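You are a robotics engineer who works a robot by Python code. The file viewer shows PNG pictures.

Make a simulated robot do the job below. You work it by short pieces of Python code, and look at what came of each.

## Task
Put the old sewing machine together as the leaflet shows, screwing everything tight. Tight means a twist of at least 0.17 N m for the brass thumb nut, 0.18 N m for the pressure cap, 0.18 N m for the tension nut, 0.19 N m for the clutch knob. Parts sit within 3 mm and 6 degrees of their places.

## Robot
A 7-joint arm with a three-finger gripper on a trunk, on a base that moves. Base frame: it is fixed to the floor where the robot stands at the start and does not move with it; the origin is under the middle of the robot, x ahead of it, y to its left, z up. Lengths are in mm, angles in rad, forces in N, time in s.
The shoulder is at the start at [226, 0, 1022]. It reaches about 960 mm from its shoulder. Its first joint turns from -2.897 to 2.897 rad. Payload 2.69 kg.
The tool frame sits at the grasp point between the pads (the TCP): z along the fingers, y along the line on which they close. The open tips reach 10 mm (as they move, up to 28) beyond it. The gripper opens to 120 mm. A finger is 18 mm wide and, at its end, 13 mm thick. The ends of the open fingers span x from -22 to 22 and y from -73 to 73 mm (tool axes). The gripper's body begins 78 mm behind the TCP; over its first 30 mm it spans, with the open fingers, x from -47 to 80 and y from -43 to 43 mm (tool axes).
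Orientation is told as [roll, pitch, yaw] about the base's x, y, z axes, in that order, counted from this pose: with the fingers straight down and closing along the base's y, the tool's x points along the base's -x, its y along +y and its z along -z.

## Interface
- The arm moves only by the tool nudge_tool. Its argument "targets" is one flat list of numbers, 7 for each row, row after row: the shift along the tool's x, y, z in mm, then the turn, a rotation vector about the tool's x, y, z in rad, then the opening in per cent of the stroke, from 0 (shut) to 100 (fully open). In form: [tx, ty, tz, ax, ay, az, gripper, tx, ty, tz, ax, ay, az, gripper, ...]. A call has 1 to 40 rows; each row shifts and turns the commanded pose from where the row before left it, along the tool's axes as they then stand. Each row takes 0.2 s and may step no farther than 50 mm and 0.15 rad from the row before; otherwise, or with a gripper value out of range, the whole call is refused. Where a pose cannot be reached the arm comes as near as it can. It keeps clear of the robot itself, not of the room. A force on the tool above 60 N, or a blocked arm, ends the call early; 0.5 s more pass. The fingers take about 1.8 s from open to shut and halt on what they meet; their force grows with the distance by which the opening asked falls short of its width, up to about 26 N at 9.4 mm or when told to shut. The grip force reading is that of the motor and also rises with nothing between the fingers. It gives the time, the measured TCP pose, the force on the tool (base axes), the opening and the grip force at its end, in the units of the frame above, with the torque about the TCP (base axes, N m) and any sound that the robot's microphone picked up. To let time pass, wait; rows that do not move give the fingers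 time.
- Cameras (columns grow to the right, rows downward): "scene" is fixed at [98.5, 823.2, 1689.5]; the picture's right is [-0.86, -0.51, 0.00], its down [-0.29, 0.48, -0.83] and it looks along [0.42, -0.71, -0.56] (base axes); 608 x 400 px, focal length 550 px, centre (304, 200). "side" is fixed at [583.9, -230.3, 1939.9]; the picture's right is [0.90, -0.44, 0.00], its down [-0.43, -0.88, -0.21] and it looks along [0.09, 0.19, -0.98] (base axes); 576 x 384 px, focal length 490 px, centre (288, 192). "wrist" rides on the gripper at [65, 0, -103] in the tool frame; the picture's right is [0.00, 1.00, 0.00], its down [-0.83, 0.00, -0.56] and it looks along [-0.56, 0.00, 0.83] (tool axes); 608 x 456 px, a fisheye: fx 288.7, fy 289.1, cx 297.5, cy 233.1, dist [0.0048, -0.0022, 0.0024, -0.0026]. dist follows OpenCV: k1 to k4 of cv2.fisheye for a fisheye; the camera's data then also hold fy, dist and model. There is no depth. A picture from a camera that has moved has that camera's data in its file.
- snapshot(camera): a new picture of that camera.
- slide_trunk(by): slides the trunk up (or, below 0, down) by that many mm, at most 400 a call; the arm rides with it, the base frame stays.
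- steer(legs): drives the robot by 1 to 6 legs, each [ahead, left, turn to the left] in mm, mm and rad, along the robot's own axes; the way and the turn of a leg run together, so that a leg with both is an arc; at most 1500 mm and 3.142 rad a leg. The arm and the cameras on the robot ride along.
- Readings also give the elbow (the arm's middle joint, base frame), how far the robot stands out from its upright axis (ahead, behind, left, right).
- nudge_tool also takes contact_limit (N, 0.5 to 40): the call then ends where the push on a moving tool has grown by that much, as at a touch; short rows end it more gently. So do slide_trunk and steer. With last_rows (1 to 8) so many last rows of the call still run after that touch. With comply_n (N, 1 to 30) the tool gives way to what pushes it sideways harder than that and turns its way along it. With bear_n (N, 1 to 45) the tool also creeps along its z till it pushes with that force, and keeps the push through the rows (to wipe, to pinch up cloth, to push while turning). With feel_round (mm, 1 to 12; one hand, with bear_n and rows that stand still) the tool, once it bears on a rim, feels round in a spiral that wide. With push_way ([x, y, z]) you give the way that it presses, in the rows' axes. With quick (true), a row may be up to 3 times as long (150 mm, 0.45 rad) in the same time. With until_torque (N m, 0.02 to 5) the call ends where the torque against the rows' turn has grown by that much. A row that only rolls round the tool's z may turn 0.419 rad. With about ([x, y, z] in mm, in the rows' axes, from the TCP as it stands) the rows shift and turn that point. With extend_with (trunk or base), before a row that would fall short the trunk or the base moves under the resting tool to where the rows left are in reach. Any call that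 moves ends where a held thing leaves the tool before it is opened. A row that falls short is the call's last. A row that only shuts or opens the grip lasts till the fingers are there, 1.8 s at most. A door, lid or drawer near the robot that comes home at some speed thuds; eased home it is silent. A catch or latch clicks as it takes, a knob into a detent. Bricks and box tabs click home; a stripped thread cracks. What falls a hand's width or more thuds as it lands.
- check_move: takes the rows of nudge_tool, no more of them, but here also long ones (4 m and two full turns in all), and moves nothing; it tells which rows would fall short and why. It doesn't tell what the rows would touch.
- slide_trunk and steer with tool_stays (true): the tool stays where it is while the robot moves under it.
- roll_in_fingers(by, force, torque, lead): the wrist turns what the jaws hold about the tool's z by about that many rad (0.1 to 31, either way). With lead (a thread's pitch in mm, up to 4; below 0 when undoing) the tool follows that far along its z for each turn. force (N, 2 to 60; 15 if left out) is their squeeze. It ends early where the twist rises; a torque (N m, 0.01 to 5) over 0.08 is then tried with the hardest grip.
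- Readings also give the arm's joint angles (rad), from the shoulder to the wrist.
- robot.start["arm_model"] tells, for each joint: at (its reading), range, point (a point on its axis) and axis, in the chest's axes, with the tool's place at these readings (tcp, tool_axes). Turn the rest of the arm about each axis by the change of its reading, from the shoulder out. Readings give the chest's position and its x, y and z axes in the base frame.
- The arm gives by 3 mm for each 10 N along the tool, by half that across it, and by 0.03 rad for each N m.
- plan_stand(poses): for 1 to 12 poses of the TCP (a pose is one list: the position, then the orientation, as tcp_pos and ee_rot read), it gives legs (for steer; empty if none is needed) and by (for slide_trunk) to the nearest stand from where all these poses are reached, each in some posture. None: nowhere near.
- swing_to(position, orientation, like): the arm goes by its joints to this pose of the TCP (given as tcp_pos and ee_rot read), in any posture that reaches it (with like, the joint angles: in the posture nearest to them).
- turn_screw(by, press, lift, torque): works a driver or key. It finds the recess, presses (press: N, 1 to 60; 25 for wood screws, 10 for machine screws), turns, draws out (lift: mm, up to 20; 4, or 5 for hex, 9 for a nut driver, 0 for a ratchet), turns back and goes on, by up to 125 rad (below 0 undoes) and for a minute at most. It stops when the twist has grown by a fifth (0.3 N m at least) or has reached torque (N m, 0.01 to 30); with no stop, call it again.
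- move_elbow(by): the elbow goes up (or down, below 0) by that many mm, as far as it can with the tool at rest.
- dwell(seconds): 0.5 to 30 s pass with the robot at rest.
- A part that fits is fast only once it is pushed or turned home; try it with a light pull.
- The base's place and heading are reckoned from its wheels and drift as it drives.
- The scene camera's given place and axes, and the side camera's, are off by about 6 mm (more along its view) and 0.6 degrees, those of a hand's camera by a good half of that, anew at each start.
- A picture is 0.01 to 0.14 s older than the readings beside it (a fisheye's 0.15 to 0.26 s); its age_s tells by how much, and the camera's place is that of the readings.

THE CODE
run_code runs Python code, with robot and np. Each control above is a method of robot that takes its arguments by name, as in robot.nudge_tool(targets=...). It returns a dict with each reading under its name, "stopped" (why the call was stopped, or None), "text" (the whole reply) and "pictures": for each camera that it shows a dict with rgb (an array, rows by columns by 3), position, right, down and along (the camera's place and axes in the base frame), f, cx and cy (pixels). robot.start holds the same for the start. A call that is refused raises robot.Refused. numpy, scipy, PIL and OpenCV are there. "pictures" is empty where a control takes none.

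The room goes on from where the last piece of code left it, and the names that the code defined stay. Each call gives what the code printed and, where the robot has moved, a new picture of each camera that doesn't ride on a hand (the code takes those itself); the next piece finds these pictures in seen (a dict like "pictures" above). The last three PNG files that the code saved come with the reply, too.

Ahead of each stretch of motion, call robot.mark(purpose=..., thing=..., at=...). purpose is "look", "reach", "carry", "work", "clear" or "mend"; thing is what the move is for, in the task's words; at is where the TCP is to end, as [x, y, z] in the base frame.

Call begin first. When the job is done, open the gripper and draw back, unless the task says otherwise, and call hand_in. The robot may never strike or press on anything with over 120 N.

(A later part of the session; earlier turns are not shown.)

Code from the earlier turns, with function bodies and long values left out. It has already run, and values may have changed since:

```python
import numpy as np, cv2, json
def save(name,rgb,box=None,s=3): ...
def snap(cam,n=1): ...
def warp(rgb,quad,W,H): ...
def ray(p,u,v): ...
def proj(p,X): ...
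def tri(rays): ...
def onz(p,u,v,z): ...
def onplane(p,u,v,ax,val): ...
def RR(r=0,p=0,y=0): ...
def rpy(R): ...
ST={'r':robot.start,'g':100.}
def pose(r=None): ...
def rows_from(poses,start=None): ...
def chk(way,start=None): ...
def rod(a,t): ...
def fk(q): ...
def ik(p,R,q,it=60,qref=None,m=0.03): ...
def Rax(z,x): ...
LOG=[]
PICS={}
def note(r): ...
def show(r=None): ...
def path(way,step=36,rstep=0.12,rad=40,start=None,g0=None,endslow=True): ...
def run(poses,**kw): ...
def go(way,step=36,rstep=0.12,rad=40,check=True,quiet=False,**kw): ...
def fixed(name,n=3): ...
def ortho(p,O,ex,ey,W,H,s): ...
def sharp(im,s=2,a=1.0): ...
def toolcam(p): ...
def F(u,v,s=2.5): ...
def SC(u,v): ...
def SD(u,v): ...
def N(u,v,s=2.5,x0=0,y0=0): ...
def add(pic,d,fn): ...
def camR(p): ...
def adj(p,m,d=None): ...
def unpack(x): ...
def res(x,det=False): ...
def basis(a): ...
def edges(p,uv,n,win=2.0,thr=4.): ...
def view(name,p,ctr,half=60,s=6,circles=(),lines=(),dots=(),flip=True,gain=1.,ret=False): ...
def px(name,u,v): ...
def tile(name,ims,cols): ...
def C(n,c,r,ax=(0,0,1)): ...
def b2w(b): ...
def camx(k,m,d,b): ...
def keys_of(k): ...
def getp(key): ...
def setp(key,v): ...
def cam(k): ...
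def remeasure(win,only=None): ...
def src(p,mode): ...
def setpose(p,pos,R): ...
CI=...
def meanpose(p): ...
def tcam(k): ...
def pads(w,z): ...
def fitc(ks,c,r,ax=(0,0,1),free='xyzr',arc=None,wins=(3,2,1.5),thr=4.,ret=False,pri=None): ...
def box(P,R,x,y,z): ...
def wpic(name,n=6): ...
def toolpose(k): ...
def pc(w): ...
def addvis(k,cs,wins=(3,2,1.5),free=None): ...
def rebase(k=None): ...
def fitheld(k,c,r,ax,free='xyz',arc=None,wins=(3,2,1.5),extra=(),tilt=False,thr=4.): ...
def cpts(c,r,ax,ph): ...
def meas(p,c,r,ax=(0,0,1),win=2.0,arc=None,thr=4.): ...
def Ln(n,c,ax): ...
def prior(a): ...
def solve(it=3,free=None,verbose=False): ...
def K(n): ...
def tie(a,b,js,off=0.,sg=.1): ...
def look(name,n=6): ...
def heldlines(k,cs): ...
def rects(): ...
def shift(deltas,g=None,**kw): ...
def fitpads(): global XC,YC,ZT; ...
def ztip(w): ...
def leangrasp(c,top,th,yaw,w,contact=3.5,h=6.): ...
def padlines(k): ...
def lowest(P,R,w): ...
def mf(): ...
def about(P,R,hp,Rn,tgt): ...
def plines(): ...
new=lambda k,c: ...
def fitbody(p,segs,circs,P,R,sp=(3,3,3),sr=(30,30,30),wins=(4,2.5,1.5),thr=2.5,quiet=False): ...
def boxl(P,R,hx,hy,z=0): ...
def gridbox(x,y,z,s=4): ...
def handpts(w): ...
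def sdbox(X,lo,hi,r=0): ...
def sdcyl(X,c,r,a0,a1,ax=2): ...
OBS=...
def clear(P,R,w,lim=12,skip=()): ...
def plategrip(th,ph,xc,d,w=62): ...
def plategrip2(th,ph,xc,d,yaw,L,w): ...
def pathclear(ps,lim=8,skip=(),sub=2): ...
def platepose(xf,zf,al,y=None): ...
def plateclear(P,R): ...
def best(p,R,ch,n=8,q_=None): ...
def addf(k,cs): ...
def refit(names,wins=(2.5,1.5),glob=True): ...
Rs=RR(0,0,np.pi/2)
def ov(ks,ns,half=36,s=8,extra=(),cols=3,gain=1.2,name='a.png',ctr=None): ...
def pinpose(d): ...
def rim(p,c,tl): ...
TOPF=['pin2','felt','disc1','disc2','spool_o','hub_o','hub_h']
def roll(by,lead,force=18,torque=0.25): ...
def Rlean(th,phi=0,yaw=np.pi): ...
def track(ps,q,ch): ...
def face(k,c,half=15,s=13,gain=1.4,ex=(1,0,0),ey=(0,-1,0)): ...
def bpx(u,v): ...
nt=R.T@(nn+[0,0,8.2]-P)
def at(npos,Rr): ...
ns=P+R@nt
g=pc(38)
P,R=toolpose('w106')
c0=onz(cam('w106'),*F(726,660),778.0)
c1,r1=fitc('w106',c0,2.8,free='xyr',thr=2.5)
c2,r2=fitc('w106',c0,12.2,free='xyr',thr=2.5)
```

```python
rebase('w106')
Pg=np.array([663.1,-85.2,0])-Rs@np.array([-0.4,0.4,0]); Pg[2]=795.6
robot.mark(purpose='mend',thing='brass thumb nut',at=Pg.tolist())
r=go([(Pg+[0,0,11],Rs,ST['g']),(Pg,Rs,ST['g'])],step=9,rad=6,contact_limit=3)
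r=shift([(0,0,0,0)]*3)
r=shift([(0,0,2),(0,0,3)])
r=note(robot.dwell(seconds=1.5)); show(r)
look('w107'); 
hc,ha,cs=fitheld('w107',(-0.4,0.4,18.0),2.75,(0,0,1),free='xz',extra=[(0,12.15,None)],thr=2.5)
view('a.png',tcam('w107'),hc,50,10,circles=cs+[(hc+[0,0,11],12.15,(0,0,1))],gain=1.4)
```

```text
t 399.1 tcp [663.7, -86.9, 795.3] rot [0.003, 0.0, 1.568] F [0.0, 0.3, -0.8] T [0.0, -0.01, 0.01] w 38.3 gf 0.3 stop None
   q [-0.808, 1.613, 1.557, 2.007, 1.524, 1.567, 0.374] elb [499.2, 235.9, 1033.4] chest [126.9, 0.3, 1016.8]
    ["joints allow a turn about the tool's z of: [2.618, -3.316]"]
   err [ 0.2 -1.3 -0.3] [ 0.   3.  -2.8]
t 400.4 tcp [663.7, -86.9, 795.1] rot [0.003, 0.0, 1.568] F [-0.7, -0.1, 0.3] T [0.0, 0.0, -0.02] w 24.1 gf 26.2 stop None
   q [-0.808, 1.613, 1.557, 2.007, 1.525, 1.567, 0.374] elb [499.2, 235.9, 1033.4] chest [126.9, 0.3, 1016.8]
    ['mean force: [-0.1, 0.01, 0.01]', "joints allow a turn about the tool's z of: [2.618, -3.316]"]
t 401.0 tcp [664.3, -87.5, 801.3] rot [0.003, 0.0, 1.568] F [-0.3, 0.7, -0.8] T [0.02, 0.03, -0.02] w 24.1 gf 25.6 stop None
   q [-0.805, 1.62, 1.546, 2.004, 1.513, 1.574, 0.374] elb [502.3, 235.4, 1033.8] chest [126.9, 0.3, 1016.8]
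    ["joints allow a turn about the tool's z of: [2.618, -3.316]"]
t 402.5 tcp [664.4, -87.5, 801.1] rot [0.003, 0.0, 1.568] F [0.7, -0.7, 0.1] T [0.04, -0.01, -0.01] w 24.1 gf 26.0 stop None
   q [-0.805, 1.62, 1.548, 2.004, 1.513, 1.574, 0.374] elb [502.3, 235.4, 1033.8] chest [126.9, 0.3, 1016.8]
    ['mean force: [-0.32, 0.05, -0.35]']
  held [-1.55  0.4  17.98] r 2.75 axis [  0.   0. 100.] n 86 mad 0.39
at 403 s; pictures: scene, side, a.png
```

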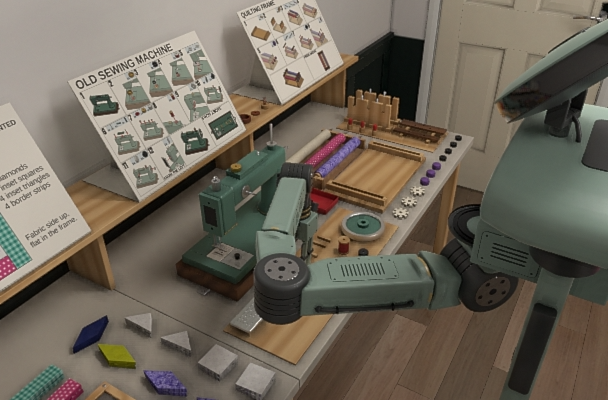

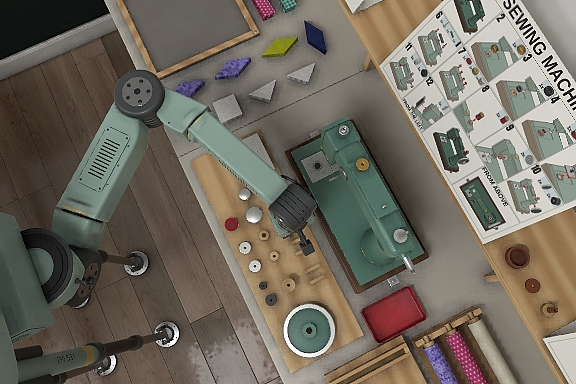

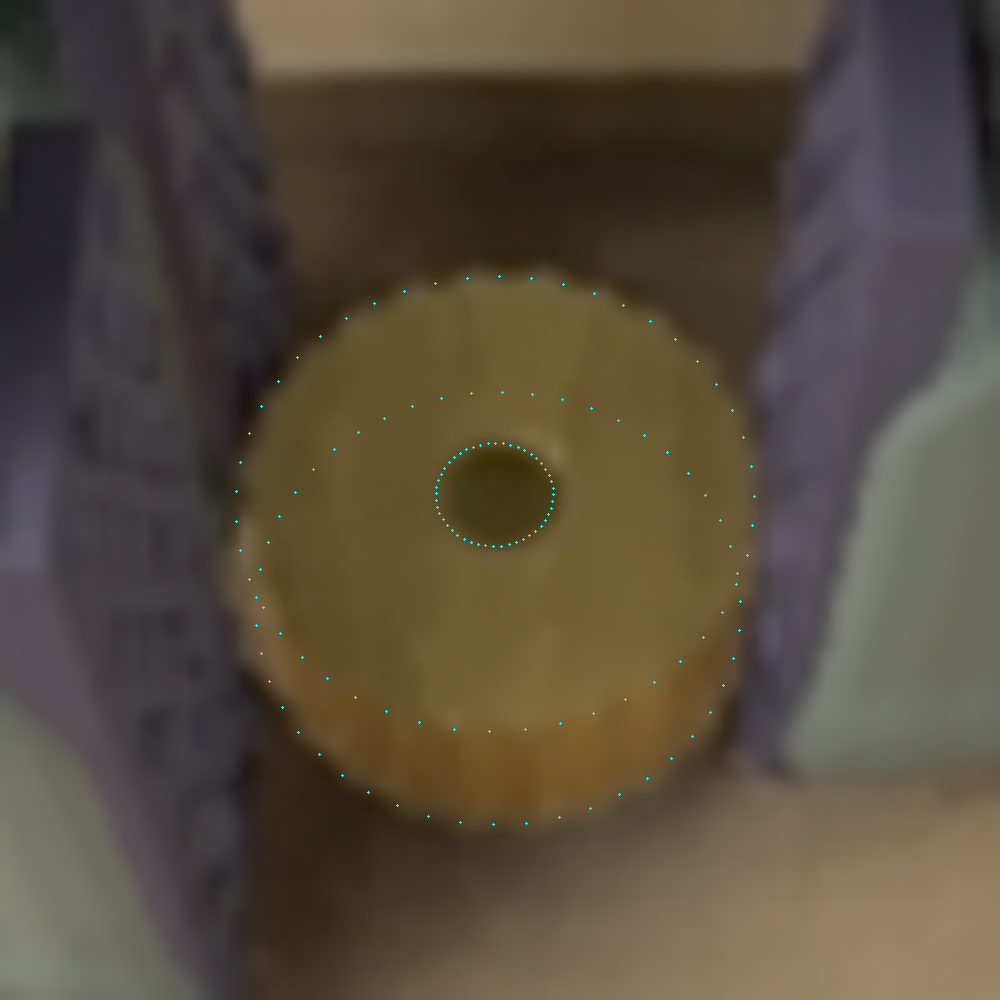

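```python
addvis('w107',['disc1','disc2','felt']); rebase('w107')
hc,ha,cs=fitheld('w107',hc,2.75,(0,0,1),free='xy',extra=[(0,12.15,None)],thr=2.5)
S2=np.array([823.15,-160.9,1024.55])
Ph=S2-Rs@np.array([hc[0],hc[1],29.0])+[0,0,9]
print(Ph)
way=[(np.array([690,-110,900.]),Rs,0),(np.array([745,-150,1078.]),Rs,0),(Ph+[-12,0,12],Rs,0),(Ph,Rs,0)]
ps=path(way,step=34,rad=40); print(len(ps),pathclear(ps,9))
robot.mark(purpose='carry',thing='brass thumb nut',at=Ph.tolist())
r=go(way,step=34,rad=40)
look('w108'); print(mf())
save('a.png',PICS['w108']['rgb'][::-1,::-1],s=2.5)
```

```text
w107 d [-0.12 -0.03 -0.37 -0.6   0.32  2.15] [('disc1', 56, 0.14), ('disc2', 63, 0.23), ('felt', 48, 0.06)]
  held [-1.59  0.1  17.98] r 2.75 axis [  0.   0. 100.] n 87 mad 0.23
[ 823.25 -162.49 1062.55]
13 []
t 406.1 tcp [821.2, -163.8, 1062.3] rot [-0.004, -0.007, 1.569] F [0.2, 0.5, 0.7] T [0.01, 0.02, 0.0] w 24.1 gf 26.4 stop None
   q [-0.232, 1.962, 1.407, 0.922, 1.347, 1.93, 0.81] elb [555.7, 44.2, 1164.2] chest [126.5, 1.3, 1021.8]
    ["joints allow a turn about the tool's z of: [2.094, -3.84]"]
   err [-2.05 -1.31 -0.25] [ 7.   -4.01 -1.81]
[ 0.1  -0.25 -0.6 ]
at 407 s; pictures: scene, side, a.png
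```

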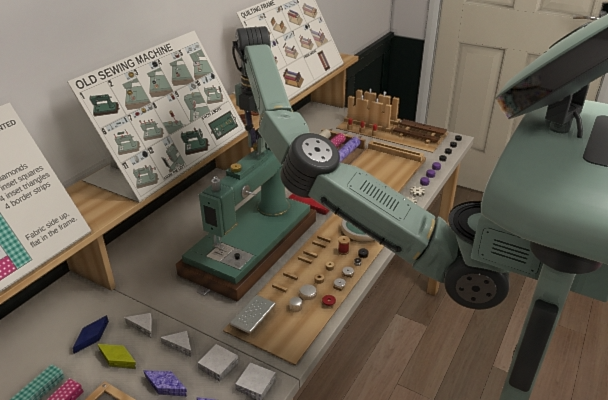

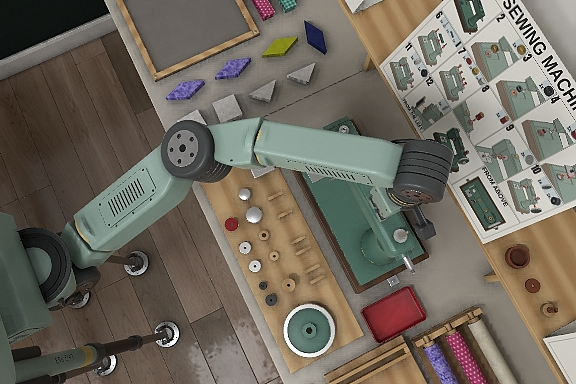

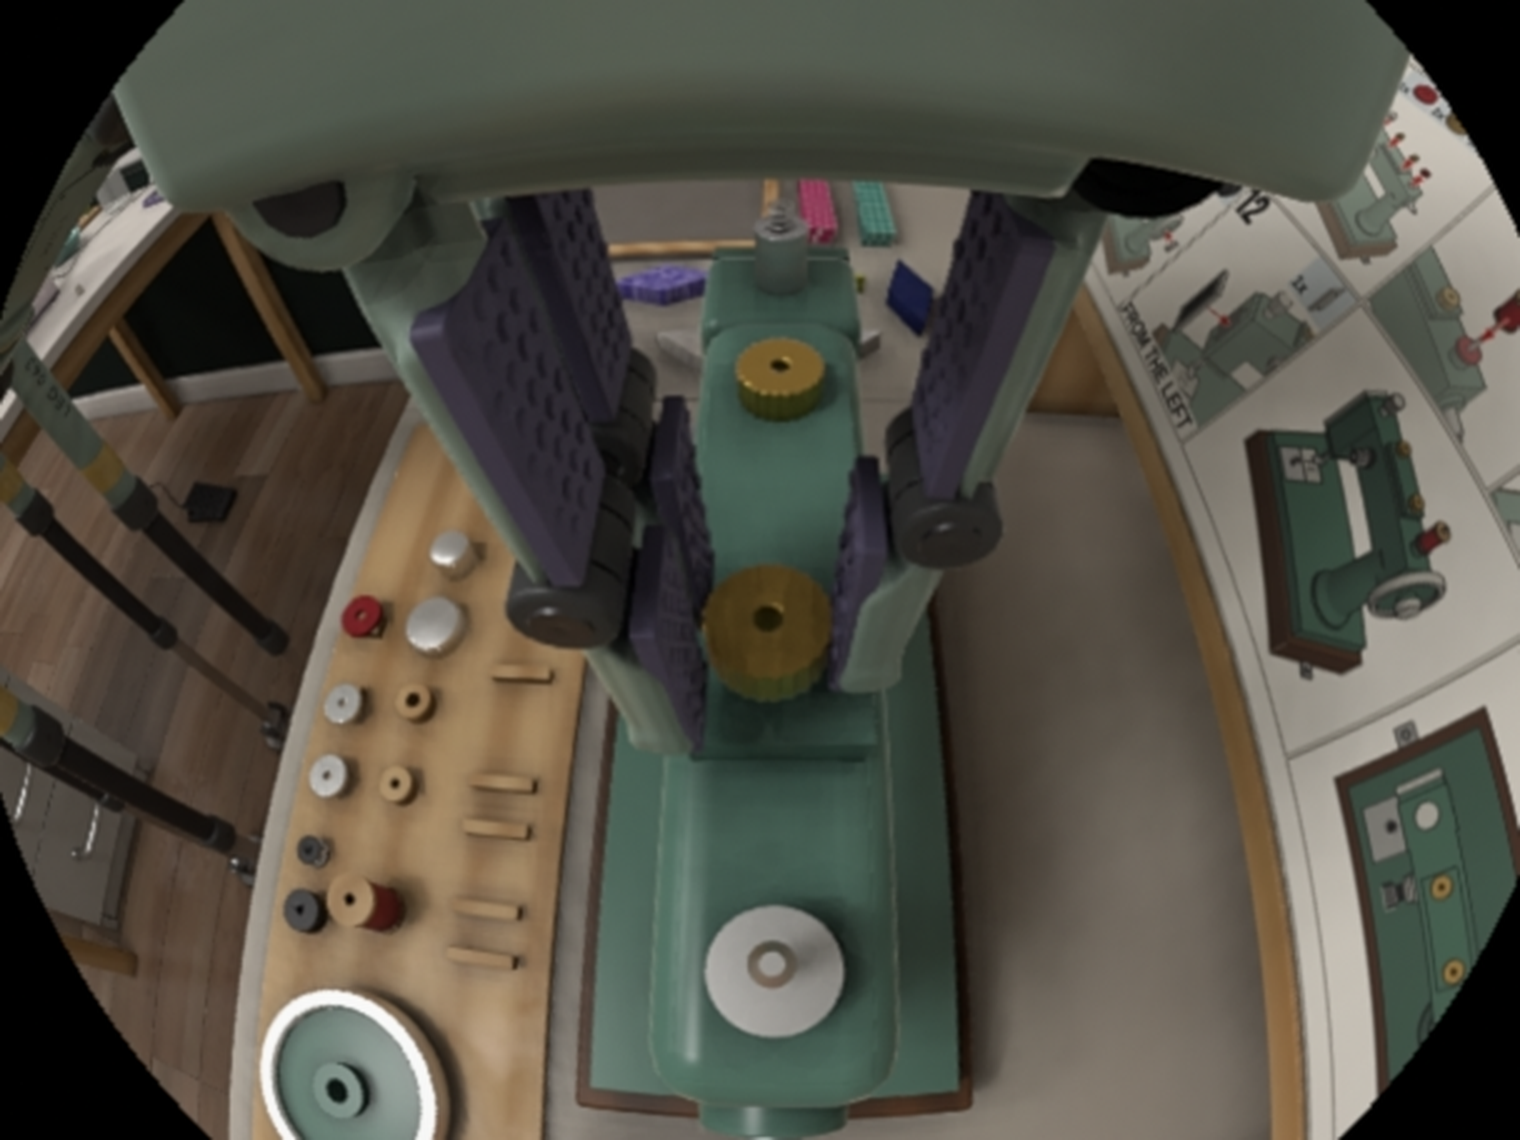

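```python
addvis('w108',TOPF); P,R=toolpose('w108'); print(P,rpy(R))
hc,ha,cs=fitheld('w108',hc,2.75,(0,0,1),free='xy',extra=[(0,12.15,None)],thr=2.5)
print('nut bottom',P+R@(hc+[0,0,11]))
cA,rA=fitc('w108',(823.2,-70.9,1029.3),12.2,free='xyz',thr=3)
ov(['w108'],['pin2'],60,6,extra=[(cA,rA,(0,0,1))],cols=1,ctr=cA)
```

```text
w108 d [ 0.24  0.58  0.85 -1.22  0.66  0.19] [('pin2', 81, 0.06), ('felt', 22, 0.13), ('disc1', 22, 0.17), ('disc2', 23, 0.1), ('spool_o', 27, 0.24), ('hub_o', 30, 0.15), ('hub_h', 13, 0.21)]
[ 821.37 -162.69 1063.45] [-0.   -0.    1.57]
  held [-1.48  0.12 17.98] r 2.75 axis [  0.   0. 100.] n 86 mad 0.24
nut bottom [ 821.35 -161.09 1034.47]
  circle [ 823.04  -74.63 1032.05] r 12.20 n 44 mad 0.12
at 407 s; pictures: a.png
```

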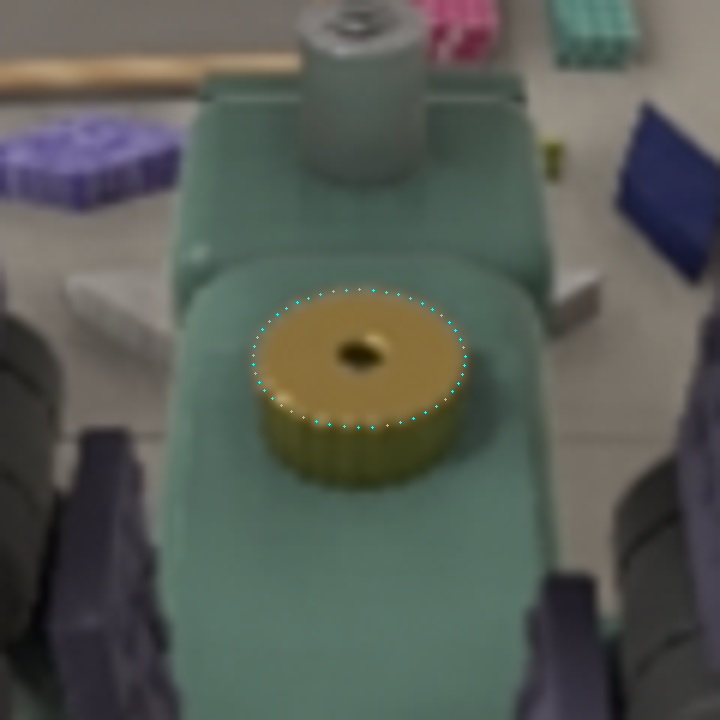

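```python
rebase('w108')
nb=P+R@(hc+[0,0,11]); d=S2-nb
Pt=P+[d[0],d[1],0]
r=run([(Pt+[-0.3,0,-3.5],Rs,0),(Pt+[0,0,-6.5],Rs,0),(Pt+[0,0,-8.2],Rs,0)],contact_limit=2.5); show(r)
look('w109'); addvis('w109',TOPF); P,R=toolpose('w109'); print(P,rpy(R),mf())
hc,ha,cs=fitheld('w109',hc,2.75,(0,0,1),free='xy',extra=[(0,12.15,None)],thr=2.5)
print('nut bottom',P+R@(hc+[0,0,11]))
```

```text
t 407.5 tcp [824.0, -162.8, 1055.8] rot [0.003, 0.0, 1.57] F [-0.6, 0.5, -1.0] T [0.02, -0.01, 0.0] w 24.1 gf 26.0 stop None
   q [-0.234, 1.948, 1.41, 0.923, 1.349, 1.922, 0.812] elb [556.4, 42.1, 1160.6] chest [126.7, 1.3, 1021.8]
    ["joints allow a turn about the tool's z of: [2.094, -3.84]"]
w109 d [-0.25  0.02 -0.23 -0.37  0.63 -0.72] [('pin2', 85, 0.07), ('felt', 22, 0.16), ('disc1', 22, 0.18), ('disc2', 23, 0.11), ('spool_o', 29, 0.27), ('hub_o', 31, 0.13), ('hub_h', 13, 0.18)]
[ 823.63 -162.66 1055.18] [0.   0.   1.57] [-0.12 -0.15 -0.18]
  held [-1.54  0.13 17.98] r 2.75 axis [  0.   0. 100.] n 87 mad 0.20
nut bottom [ 823.39 -161.12 1026.19]
at 408 s; pictures: scene, side
```

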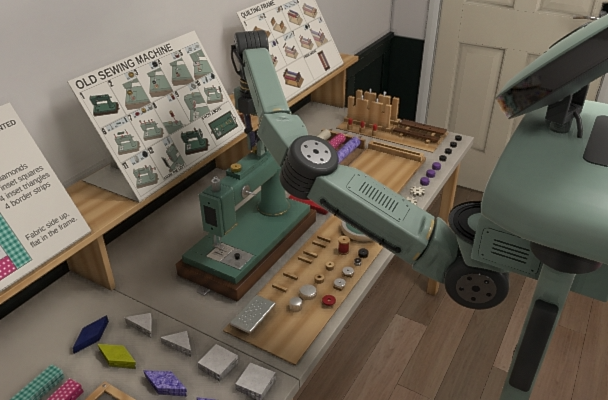

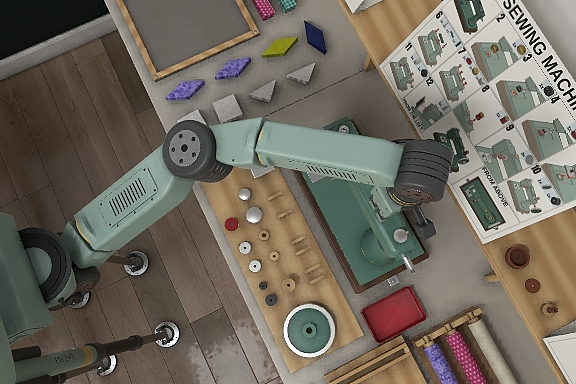

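```python
rebase('w109')
r=shift([(-0.1,0.1,-1.2)]+[(0,0,-1.0)]*8,contact_limit=2.5)
look('w110'); addvis('w110',TOPF); P,R=toolpose('w110'); print(P,rpy(R),mf())
hc,ha,cs=fitheld('w110',hc,2.75,(0,0,1),free='xy',extra=[(0,12.15,None)],thr=2.5)
print('nut bottom',P+R@(hc+[0,0,11]))
view('a.png',tcam('w110'),hc,50,10,circles=cs+[(hc+[0,0,11],12.15,(0,0,1))],gain=1.4)
```

```text
t 410.0 tcp [824.3, -163.4, 1051.3] rot [0.003, 0.0, 1.57] F [0.7, 0.1, -0.7] T [0.01, 0.02, 0.0] w 24.1 gf 26.0 stop stopped in row 7: the force on the tool changed by as much as was asked; the commanded pose now lies on the row's line, as far along as the tool got
   q [-0.239, 1.943, 1.41, 0.937, 1.349, 1.915, 0.805] elb [557.7, 43.2, 1158.7] chest [126.6, 1.3, 1021.8]
    ["joints allow a turn about the tool's z of: [2.094, -3.84]", "stopped in row 7: the force on the tool changed by as much as was asked; the commanded pose now lies on the row's line, as far along as the tool got"]
w110 d [-0.85  0.23 -0.31  0.16  0.81 -0.51] [('pin2', 88, 0.07), ('felt', 22, 0.13), ('disc1', 22, 0.13), ('disc2', 23, 0.15), ('spool_o', 30, 0.25), ('hub_o', 31, 0.13), ('hub_h', 14, 0.17)]
[ 823.33 -162.7  1050.95] [0.   0.   1.57] [ 0.07 -0.1   0.05]
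  held [-1.5   0.12 17.98] r 2.75 axis [  0.   0. 100.] n 88 mad 0.21
nut bottom [ 823.09 -161.21 1021.97]
at 411 s; pictures: scene, side, a.png
```

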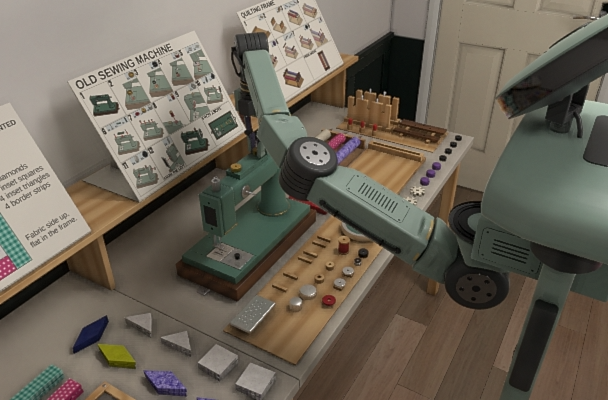

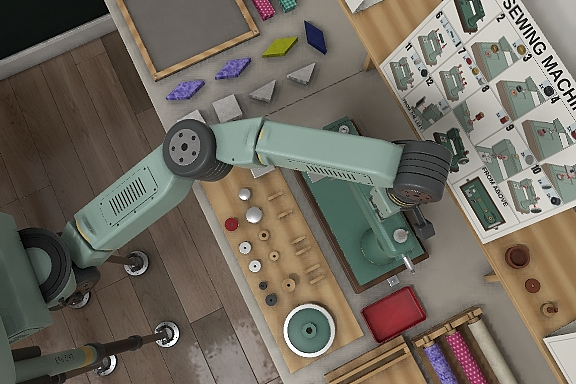

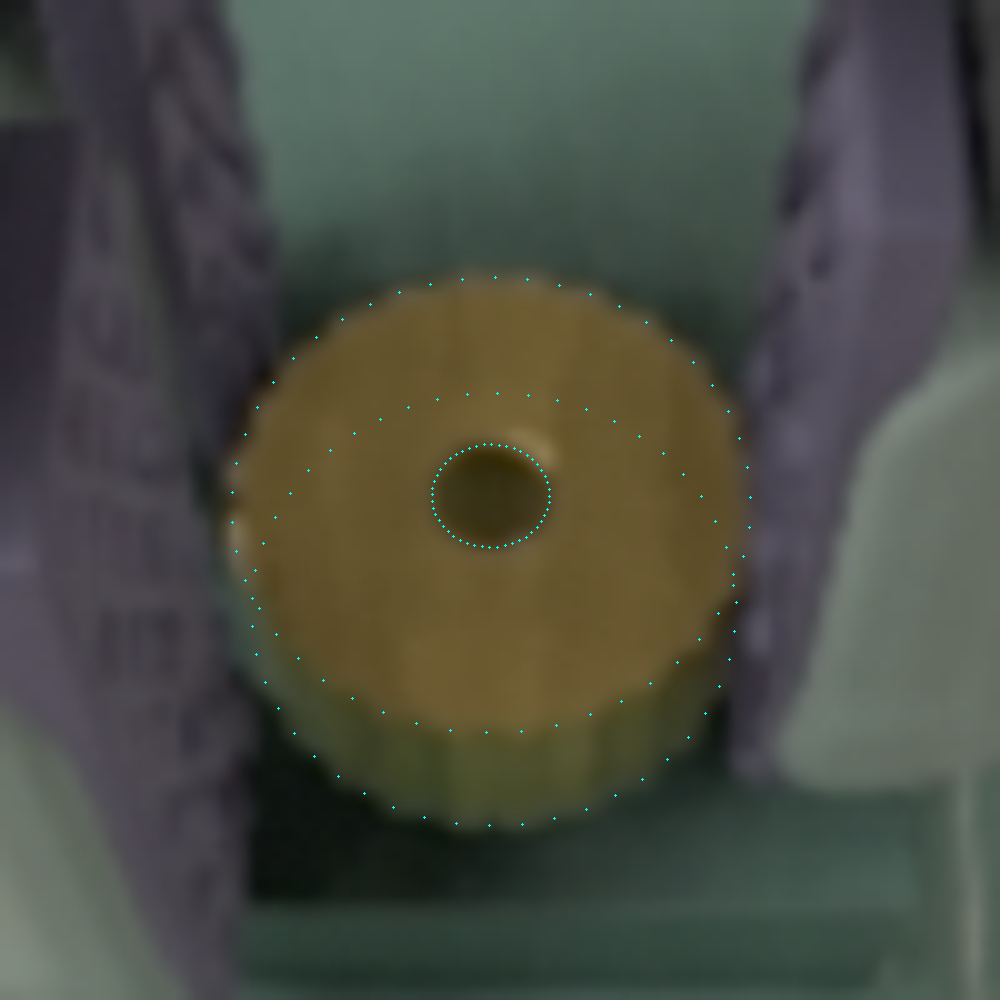

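```python
for l in LOG:
    if 254<l['time_s']<360:
        ex=[x for x in l['text'].split('\n') if x.split(':')[0] not in ('time_s','tcp_pos','ee_rot','force','torque','gripper_width','grasp_force','joint angles','elbow','trunk travel left (down, up)','robot x, y, heading','stands out','chest position','chest axes')]
        print(l['time_s'],l['tcp_pos'],l['ee_rot'],l['gripper_width'],l['force'],l['joint angles'][6],ex)
```

```text
254.1 [823.1, -71.7, 1051.6] [0.003, 0.0, 1.566] 23.9 [-0.7, 0.1, -0.1] 0.906 ["joints allow a turn about the tool's z of: [2.094, -3.84]", "stopped in row 7: the force on the tool changed by as much as was asked; the commanded pose now lies on the row's line, as far along as the tool got"]
254.6 [823.1, -71.7, 1051.6] [0.003, 0.0, 1.566] 23.9 [0.6, 0.6, -0.7] 0.906 ['mean force: [0.08, 0.33, -0.03]']
255.9 [823.0, -71.7, 1051.6] [0.003, 0.0, 1.566] 23.9 [0.4, 0.3, 4.7] 0.908 ['mean force: [1.17, 0.11, 4.39]', "joints allow a turn about the tool's z of: [2.094, -3.84]"]
256.4 [823.0, -71.7, 1051.6] [0.003, 0.0, 1.566] 23.9 [1.8, 0.2, 4.1] 0.908 ['mean force: [0.84, 0.4, 4.5]']
282.4 [822.5, -72.1, 1050.8] [-0.001, 0.004, -0.15] 36.1 [-0.4, -0.6, -0.2] 2.604 ['mean force: [-0.03, -0.03, -0.67]', 'fingers rolled: 7.994', 'strokes: 4']
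282.9 [822.5, -72.1, 1050.8] [-0.003, 0.004, -0.15] 36.1 [-0.2, 0.3, 0.2] 2.604 ['mean force: [0.34, -0.33, 0.27]']
355.4 [824.7, -72.4, 1045.9] [-0.001, 0.003, 2.101] 36.9 [-0.2, -0.4, 0.5] 0.37 ['mean force: [-0.01, 0.14, 0.28]', 'fingers rolled: 17.296', 'strokes: 8', 'stopped: the twist at the wrist rose to the torque asked for']
356.0 [824.7, -72.4, 1045.9] [-0.001, 0.003, 2.101] 36.9 [-0.3, 0.5, 0.4] 0.37 ['mean force: [-0.39, 0.0, 0.23]']
357.6 [830.1, -166.0, 1060.4] [0.0, -0.002, 2.465] 36.9 [0.1, -0.4, -0.2] -0.037 ["joints allow a turn about the tool's z of: [2.967, -2.967]"]
358.1 [829.9, -165.8, 1060.7] [0.001, -0.001, 2.464] 36.9 [-0.5, 0.1, 0.5] -0.037 ['mean force: [-0.09, 0.18, -0.24]']
359.1 [829.2, -166.2, 1047.6] [0.001, -0.001, 2.463] 30.9 [-0.1, 0.0, 0.0] -0.059 ["joints allow a turn about the tool's z of: [2.967, -2.967]"]
359.7 [829.2, -166.4, 1047.8] [0.001, -0.001, 2.463] 30.9 [-0.8, -0.2, -0.8] -0.059 ['mean force: [-0.1, 0.36, -0.37]']
at 411 s; pictures: none, as the robot has not moved
```

```python
rebase('w110')
robot.mark(purpose='work',thing='brass thumb nut',at=[823.2,-161.2,1046.5])
r=shift([(0,0,0)]*4,bear_n=4)
Pn=pose()[0]
r=shift([(0,0.4,1.0,pc(31)),(-0.1,1.0,0.6,pc(31))])
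r=roll(9,1.15)
look('w111'); addvis('w111',[] ) if False else None
save('a.png',PICS['w111']['rgb'][::-1,::-1],s=2.5)
```

```text
t 411.5 tcp [824.3, -163.3, 1051.3] rot [0.003, 0.002, 1.57] F [-2.1, -0.9, 4.1] T [0.02, 0.04, 0.04] w 24.1 gf 26.3 stop None
   q [-0.239, 1.941, 1.41, 0.937, 1.349, 1.915, 0.806] elb [557.7, 43.2, 1158.7] chest [126.2, 1.3, 1021.9]
    ['mean force: [-1.26, -0.57, 2.88]', "joints allow a turn about the tool's z of: [2.094, -3.84]"]
t 412.5 tcp [823.9, -160.7, 1051.1] rot [0.003, 0.002, 1.57] F [0.1, -0.5, 0.5] T [0.04, 0.02, 0.0] w 31.3 gf 0.0 stop None
   q [-0.246, 1.941, 1.41, 0.942, 1.347, 1.913, 0.806] elb [557.5, 50.1, 1158.8] chest [126.6, 1.3, 1021.8]
    ["joints allow a turn about the tool's z of: [2.094, -3.84]"]
t 447.1 tcp [823.8, -161.0, 1049.5] rot [0.009, 0.003, 1.992] F [0.4, -0.5, 0.2] T [0.0, 0.0, -0.03] w 35.9 gf 0.0 stop None
   q [-0.251, 1.967, 1.463, 0.944, 1.292, 1.885, 0.391] elb [556.4, 47.1, 1163.6] chest [126.6, 1.3, 1021.8]
    ['mean force: [0.01, -0.03, 0.0]', 'fingers rolled: 9.006', 'strokes: 5']
at 448 s; pictures: scene, side, a.png
```

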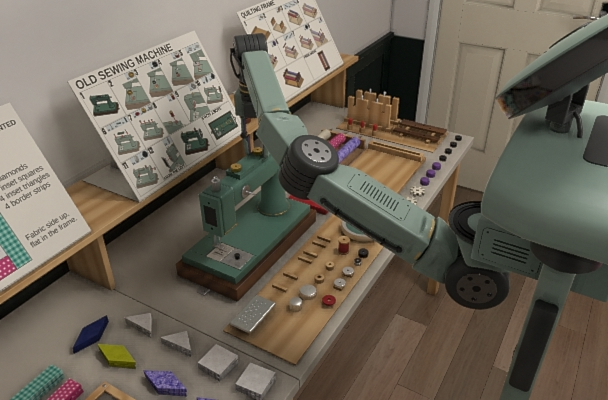

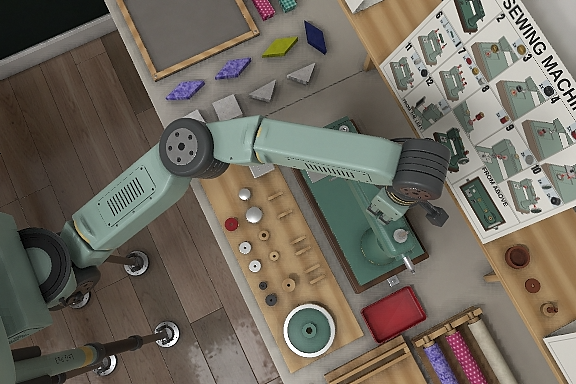

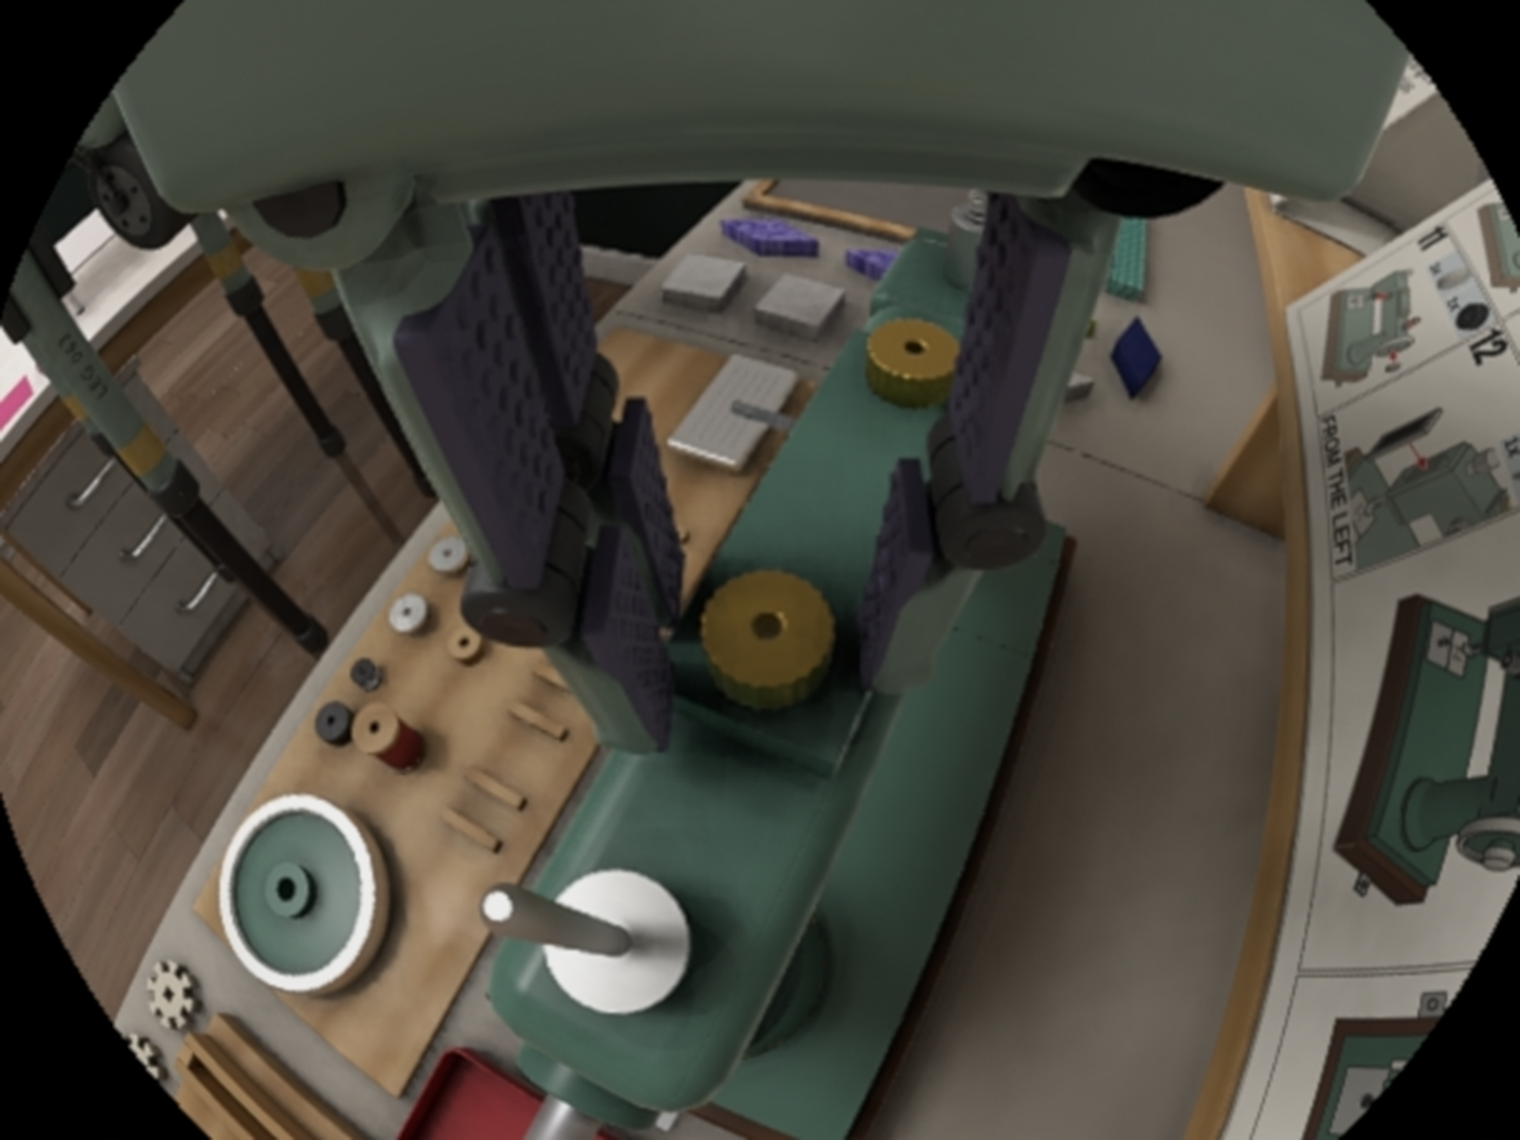

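```python
addvis('w111',['pin2','disc1','disc2','spool_o','hub_o','hub_h']); P,R=toolpose('w111'); print(P,rpy(R))
c,rr=fitc('w111',(823.15,-160.9,1031.2),12.15,free='xz',thr=2.5)
c,rr=fitc('w111',(823.15,-70.9,1029.3),12.15,free='xz',thr=2.5,arc=None)
c,rr=fitc('w110',(823.15,-160.9,1033),12.15,free='xz',thr=2.5)
c,rr=fitc('w110',(823.15,-70.9,1029.3),12.15,free='xz',thr=2.5,arc=None)
```

```text
w111 d [-0.26 -0.12 -0.61  0.83  1.16 -0.35] [('pin2', 78, 0.09), ('disc1', 21, 0.31), ('disc2', 22, 0.2), ('spool_o', 28, 0.22), ('hub_o', 29, 0.12), ('hub_h', 12, 0.23)]
[ 823.42 -160.56 1048.74] [0.01 0.   1.99]
  circle [ 823.11 -160.9  1031.09] r 12.15 n 71 mad 0.18
  circle [ 822.84  -70.9  1028.73] r 12.15 n 46 mad 0.31
  circle [ 823.14 -160.9  1032.53] r 12.15 n 73 mad 0.22
  circle [ 823.17  -70.9  1029.3 ] r 12.15 n 44 mad 0.25
at 448 s; pictures: none, as the robot has not moved
```

```python
r=roll(24,1.05)
look('w112')
save('a.png',PICS['w112']['rgb'][::-1,::-1],s=2.5)
```

```text
t 517.2 tcp [824.0, -160.6, 1045.7] rot [0.007, -0.008, 3.134] F [-0.7, -0.1, -0.5] T [0.01, -0.01, 0.01] w 35.9 gf 0.0 stop the twist at the wrist rose to the torque asked for
   q [-0.257, 2.011, 1.553, 0.946, 1.204, 1.836, -0.737] elb [548.3, 46.9, 1175.5] chest [126.6, 1.3, 1021.8]
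    ['mean force: [-0.16, 0.17, -0.27]', 'fingers rolled: 16.232', 'strokes: 9', 'stopped: the twist at the wrist rose to the torque asked for']
at 518 s; pictures: scene, side, a.png
```

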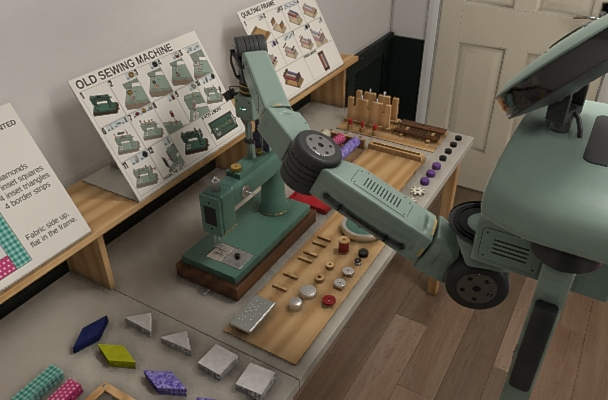

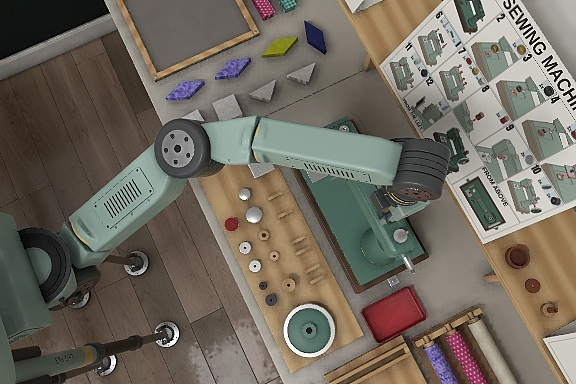

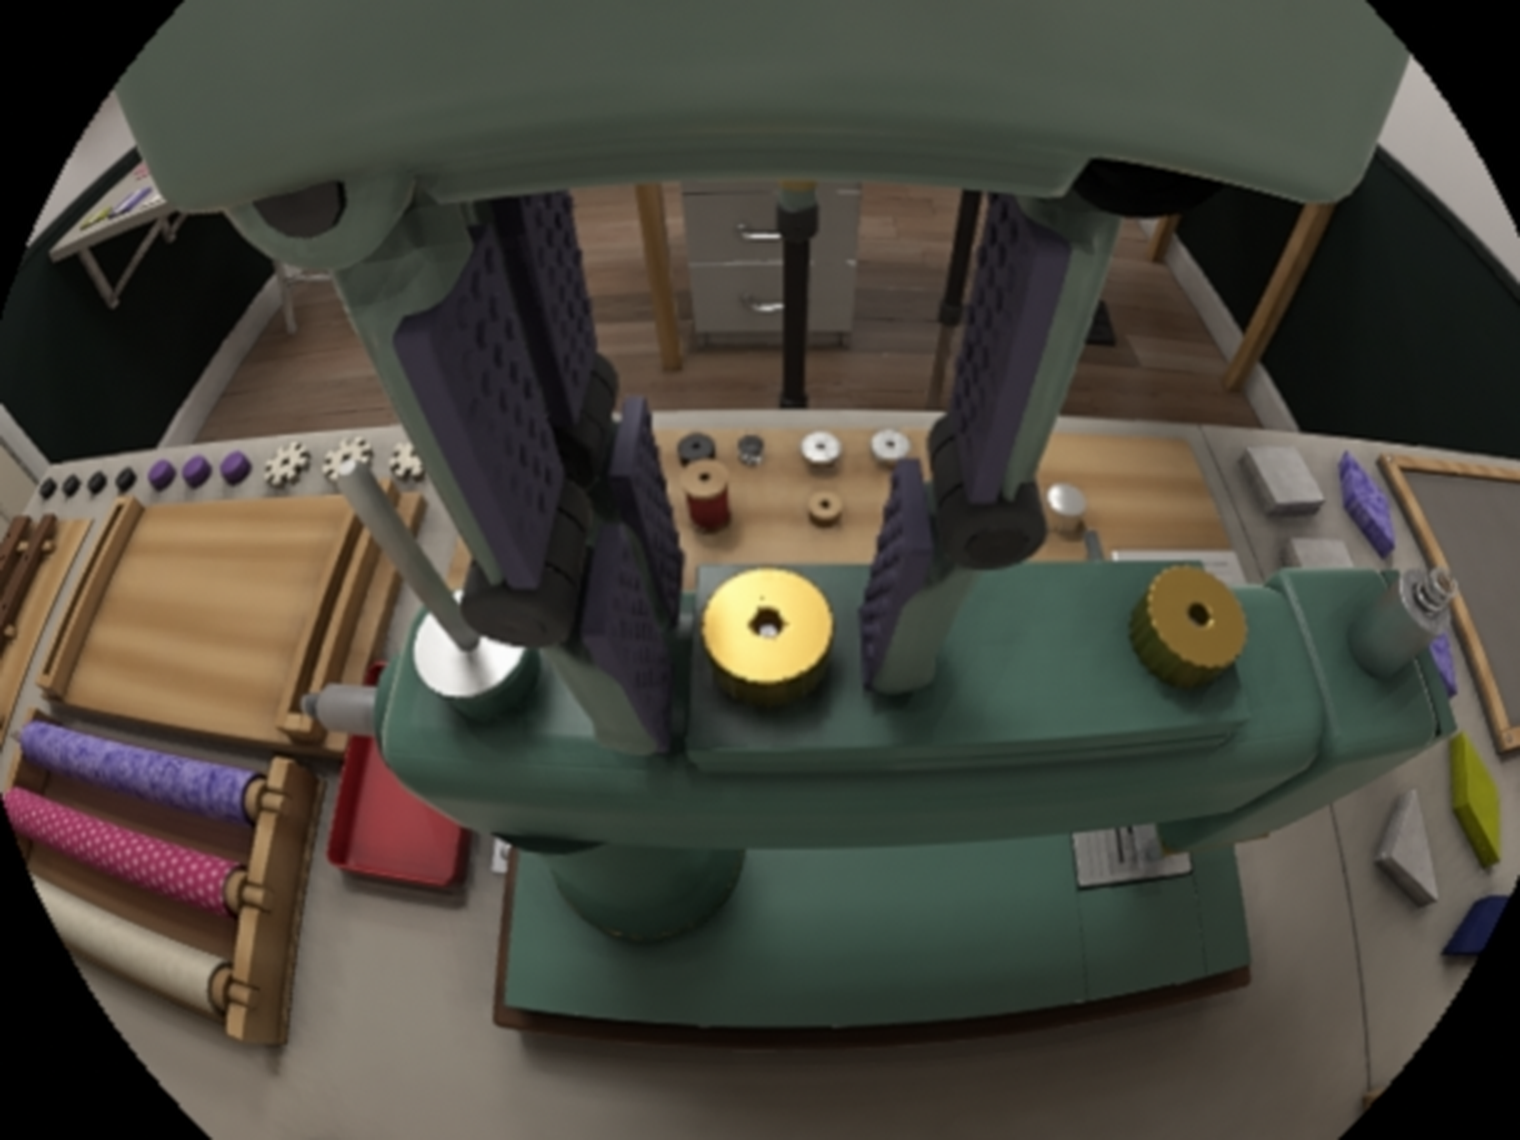

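```python
addvis('w112',['pin2','disc1','disc2','spool_o']); P,R=toolpose('w112'); print(P,rpy(R)); rebase('w112')
c,rr=fitc('w112',(823.15,-160.9,1029.3),12.15,free='xz',thr=2.5)
c,rr=fitc('w112',(823.15,-70.9,1029.3),12.15,free='xz',thr=2.5)
def cylob(c,r,z0,z1):
    c=np.array(c,float)
    def f(X):
        a=np.hypot(X[:,0]-c[0],X[:,1]-c[1])-r; b=np.maximum(z0-X[:,2],X[:,2]-z1)
        return np.where((a<0)&(b<0),np.maximum(a,b),np.hypot(np.maximum(a,0),np.maximum(b,0)))
    return f
OBS['nut2']=cylob((823.15,-160.9),12.3,1018,1029.4)
cc=CI['cap_o']['c']; print(cc,CI['cap_o']['r'])
Ph=np.array([cc[0],cc[1],0])-Rs@np.array([-0.6,0.3,0]); Ph[2]=828
g0=ST['g']; g=pc(44)
way=[(P+[0,0,24],R,g0),(np.array([740,-130,1062.]),RR(0,0,2.7),g0),(np.array([615,10,880.]),Rs,g),(Ph,Rs,g)]
ps=path(way,step=38,rad=30); print(len(ps),pathclear(ps,9))
robot.mark(purpose='reach',thing='pressure cap',at=[Ph[0],Ph[1],797.5])
r=go(way,step=38,rad=30)
look('w113')
save('a.png',PICS['w113']['rgb'][::-1,::-1],s=2.5)
```

```text
w112 d [-0.06 -0.51 -0.08 -0.22  1.2  -0.14] [('pin2', 48, 0.11), ('disc1', 20, 0.29), ('disc2', 20, 0.23), ('spool_o', 25, 0.19)]
[ 823.54 -160.95 1045.86] [ 0.01 -0.01  3.13]
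  circle [ 822.75 -160.9  1027.78] r 12.15 n 72 mad 0.41
  circle [ 822.51  -70.9  1027.4 ] r 12.15 n 56 mad 0.26
[597.67  32.87 786.86] 13.847374096254091
17 [(0, (5.9, 'thtip', 'nut2'))]
t 521.7 tcp [599.1, 30.5, 828.8] rot [0.001, 0.002, 1.574] F [0.0, 0.3, 0.0] T [0.0, 0.0, -0.01] w 44.2 gf 0.0 stop None
   q [-1.206, 1.588, 1.454, 2.243, 1.484, 1.649, 0.527] elb [387.2, 323.8, 1031.7] chest [126.6, 1.3, 1021.8]
    ["joints allow a turn about the tool's z of: [2.443, -3.491]"]
   err [ 1.13 -1.77  0.8 ] [-2.   1.   3.2]
at 522 s; pictures: scene, side, a.png
```

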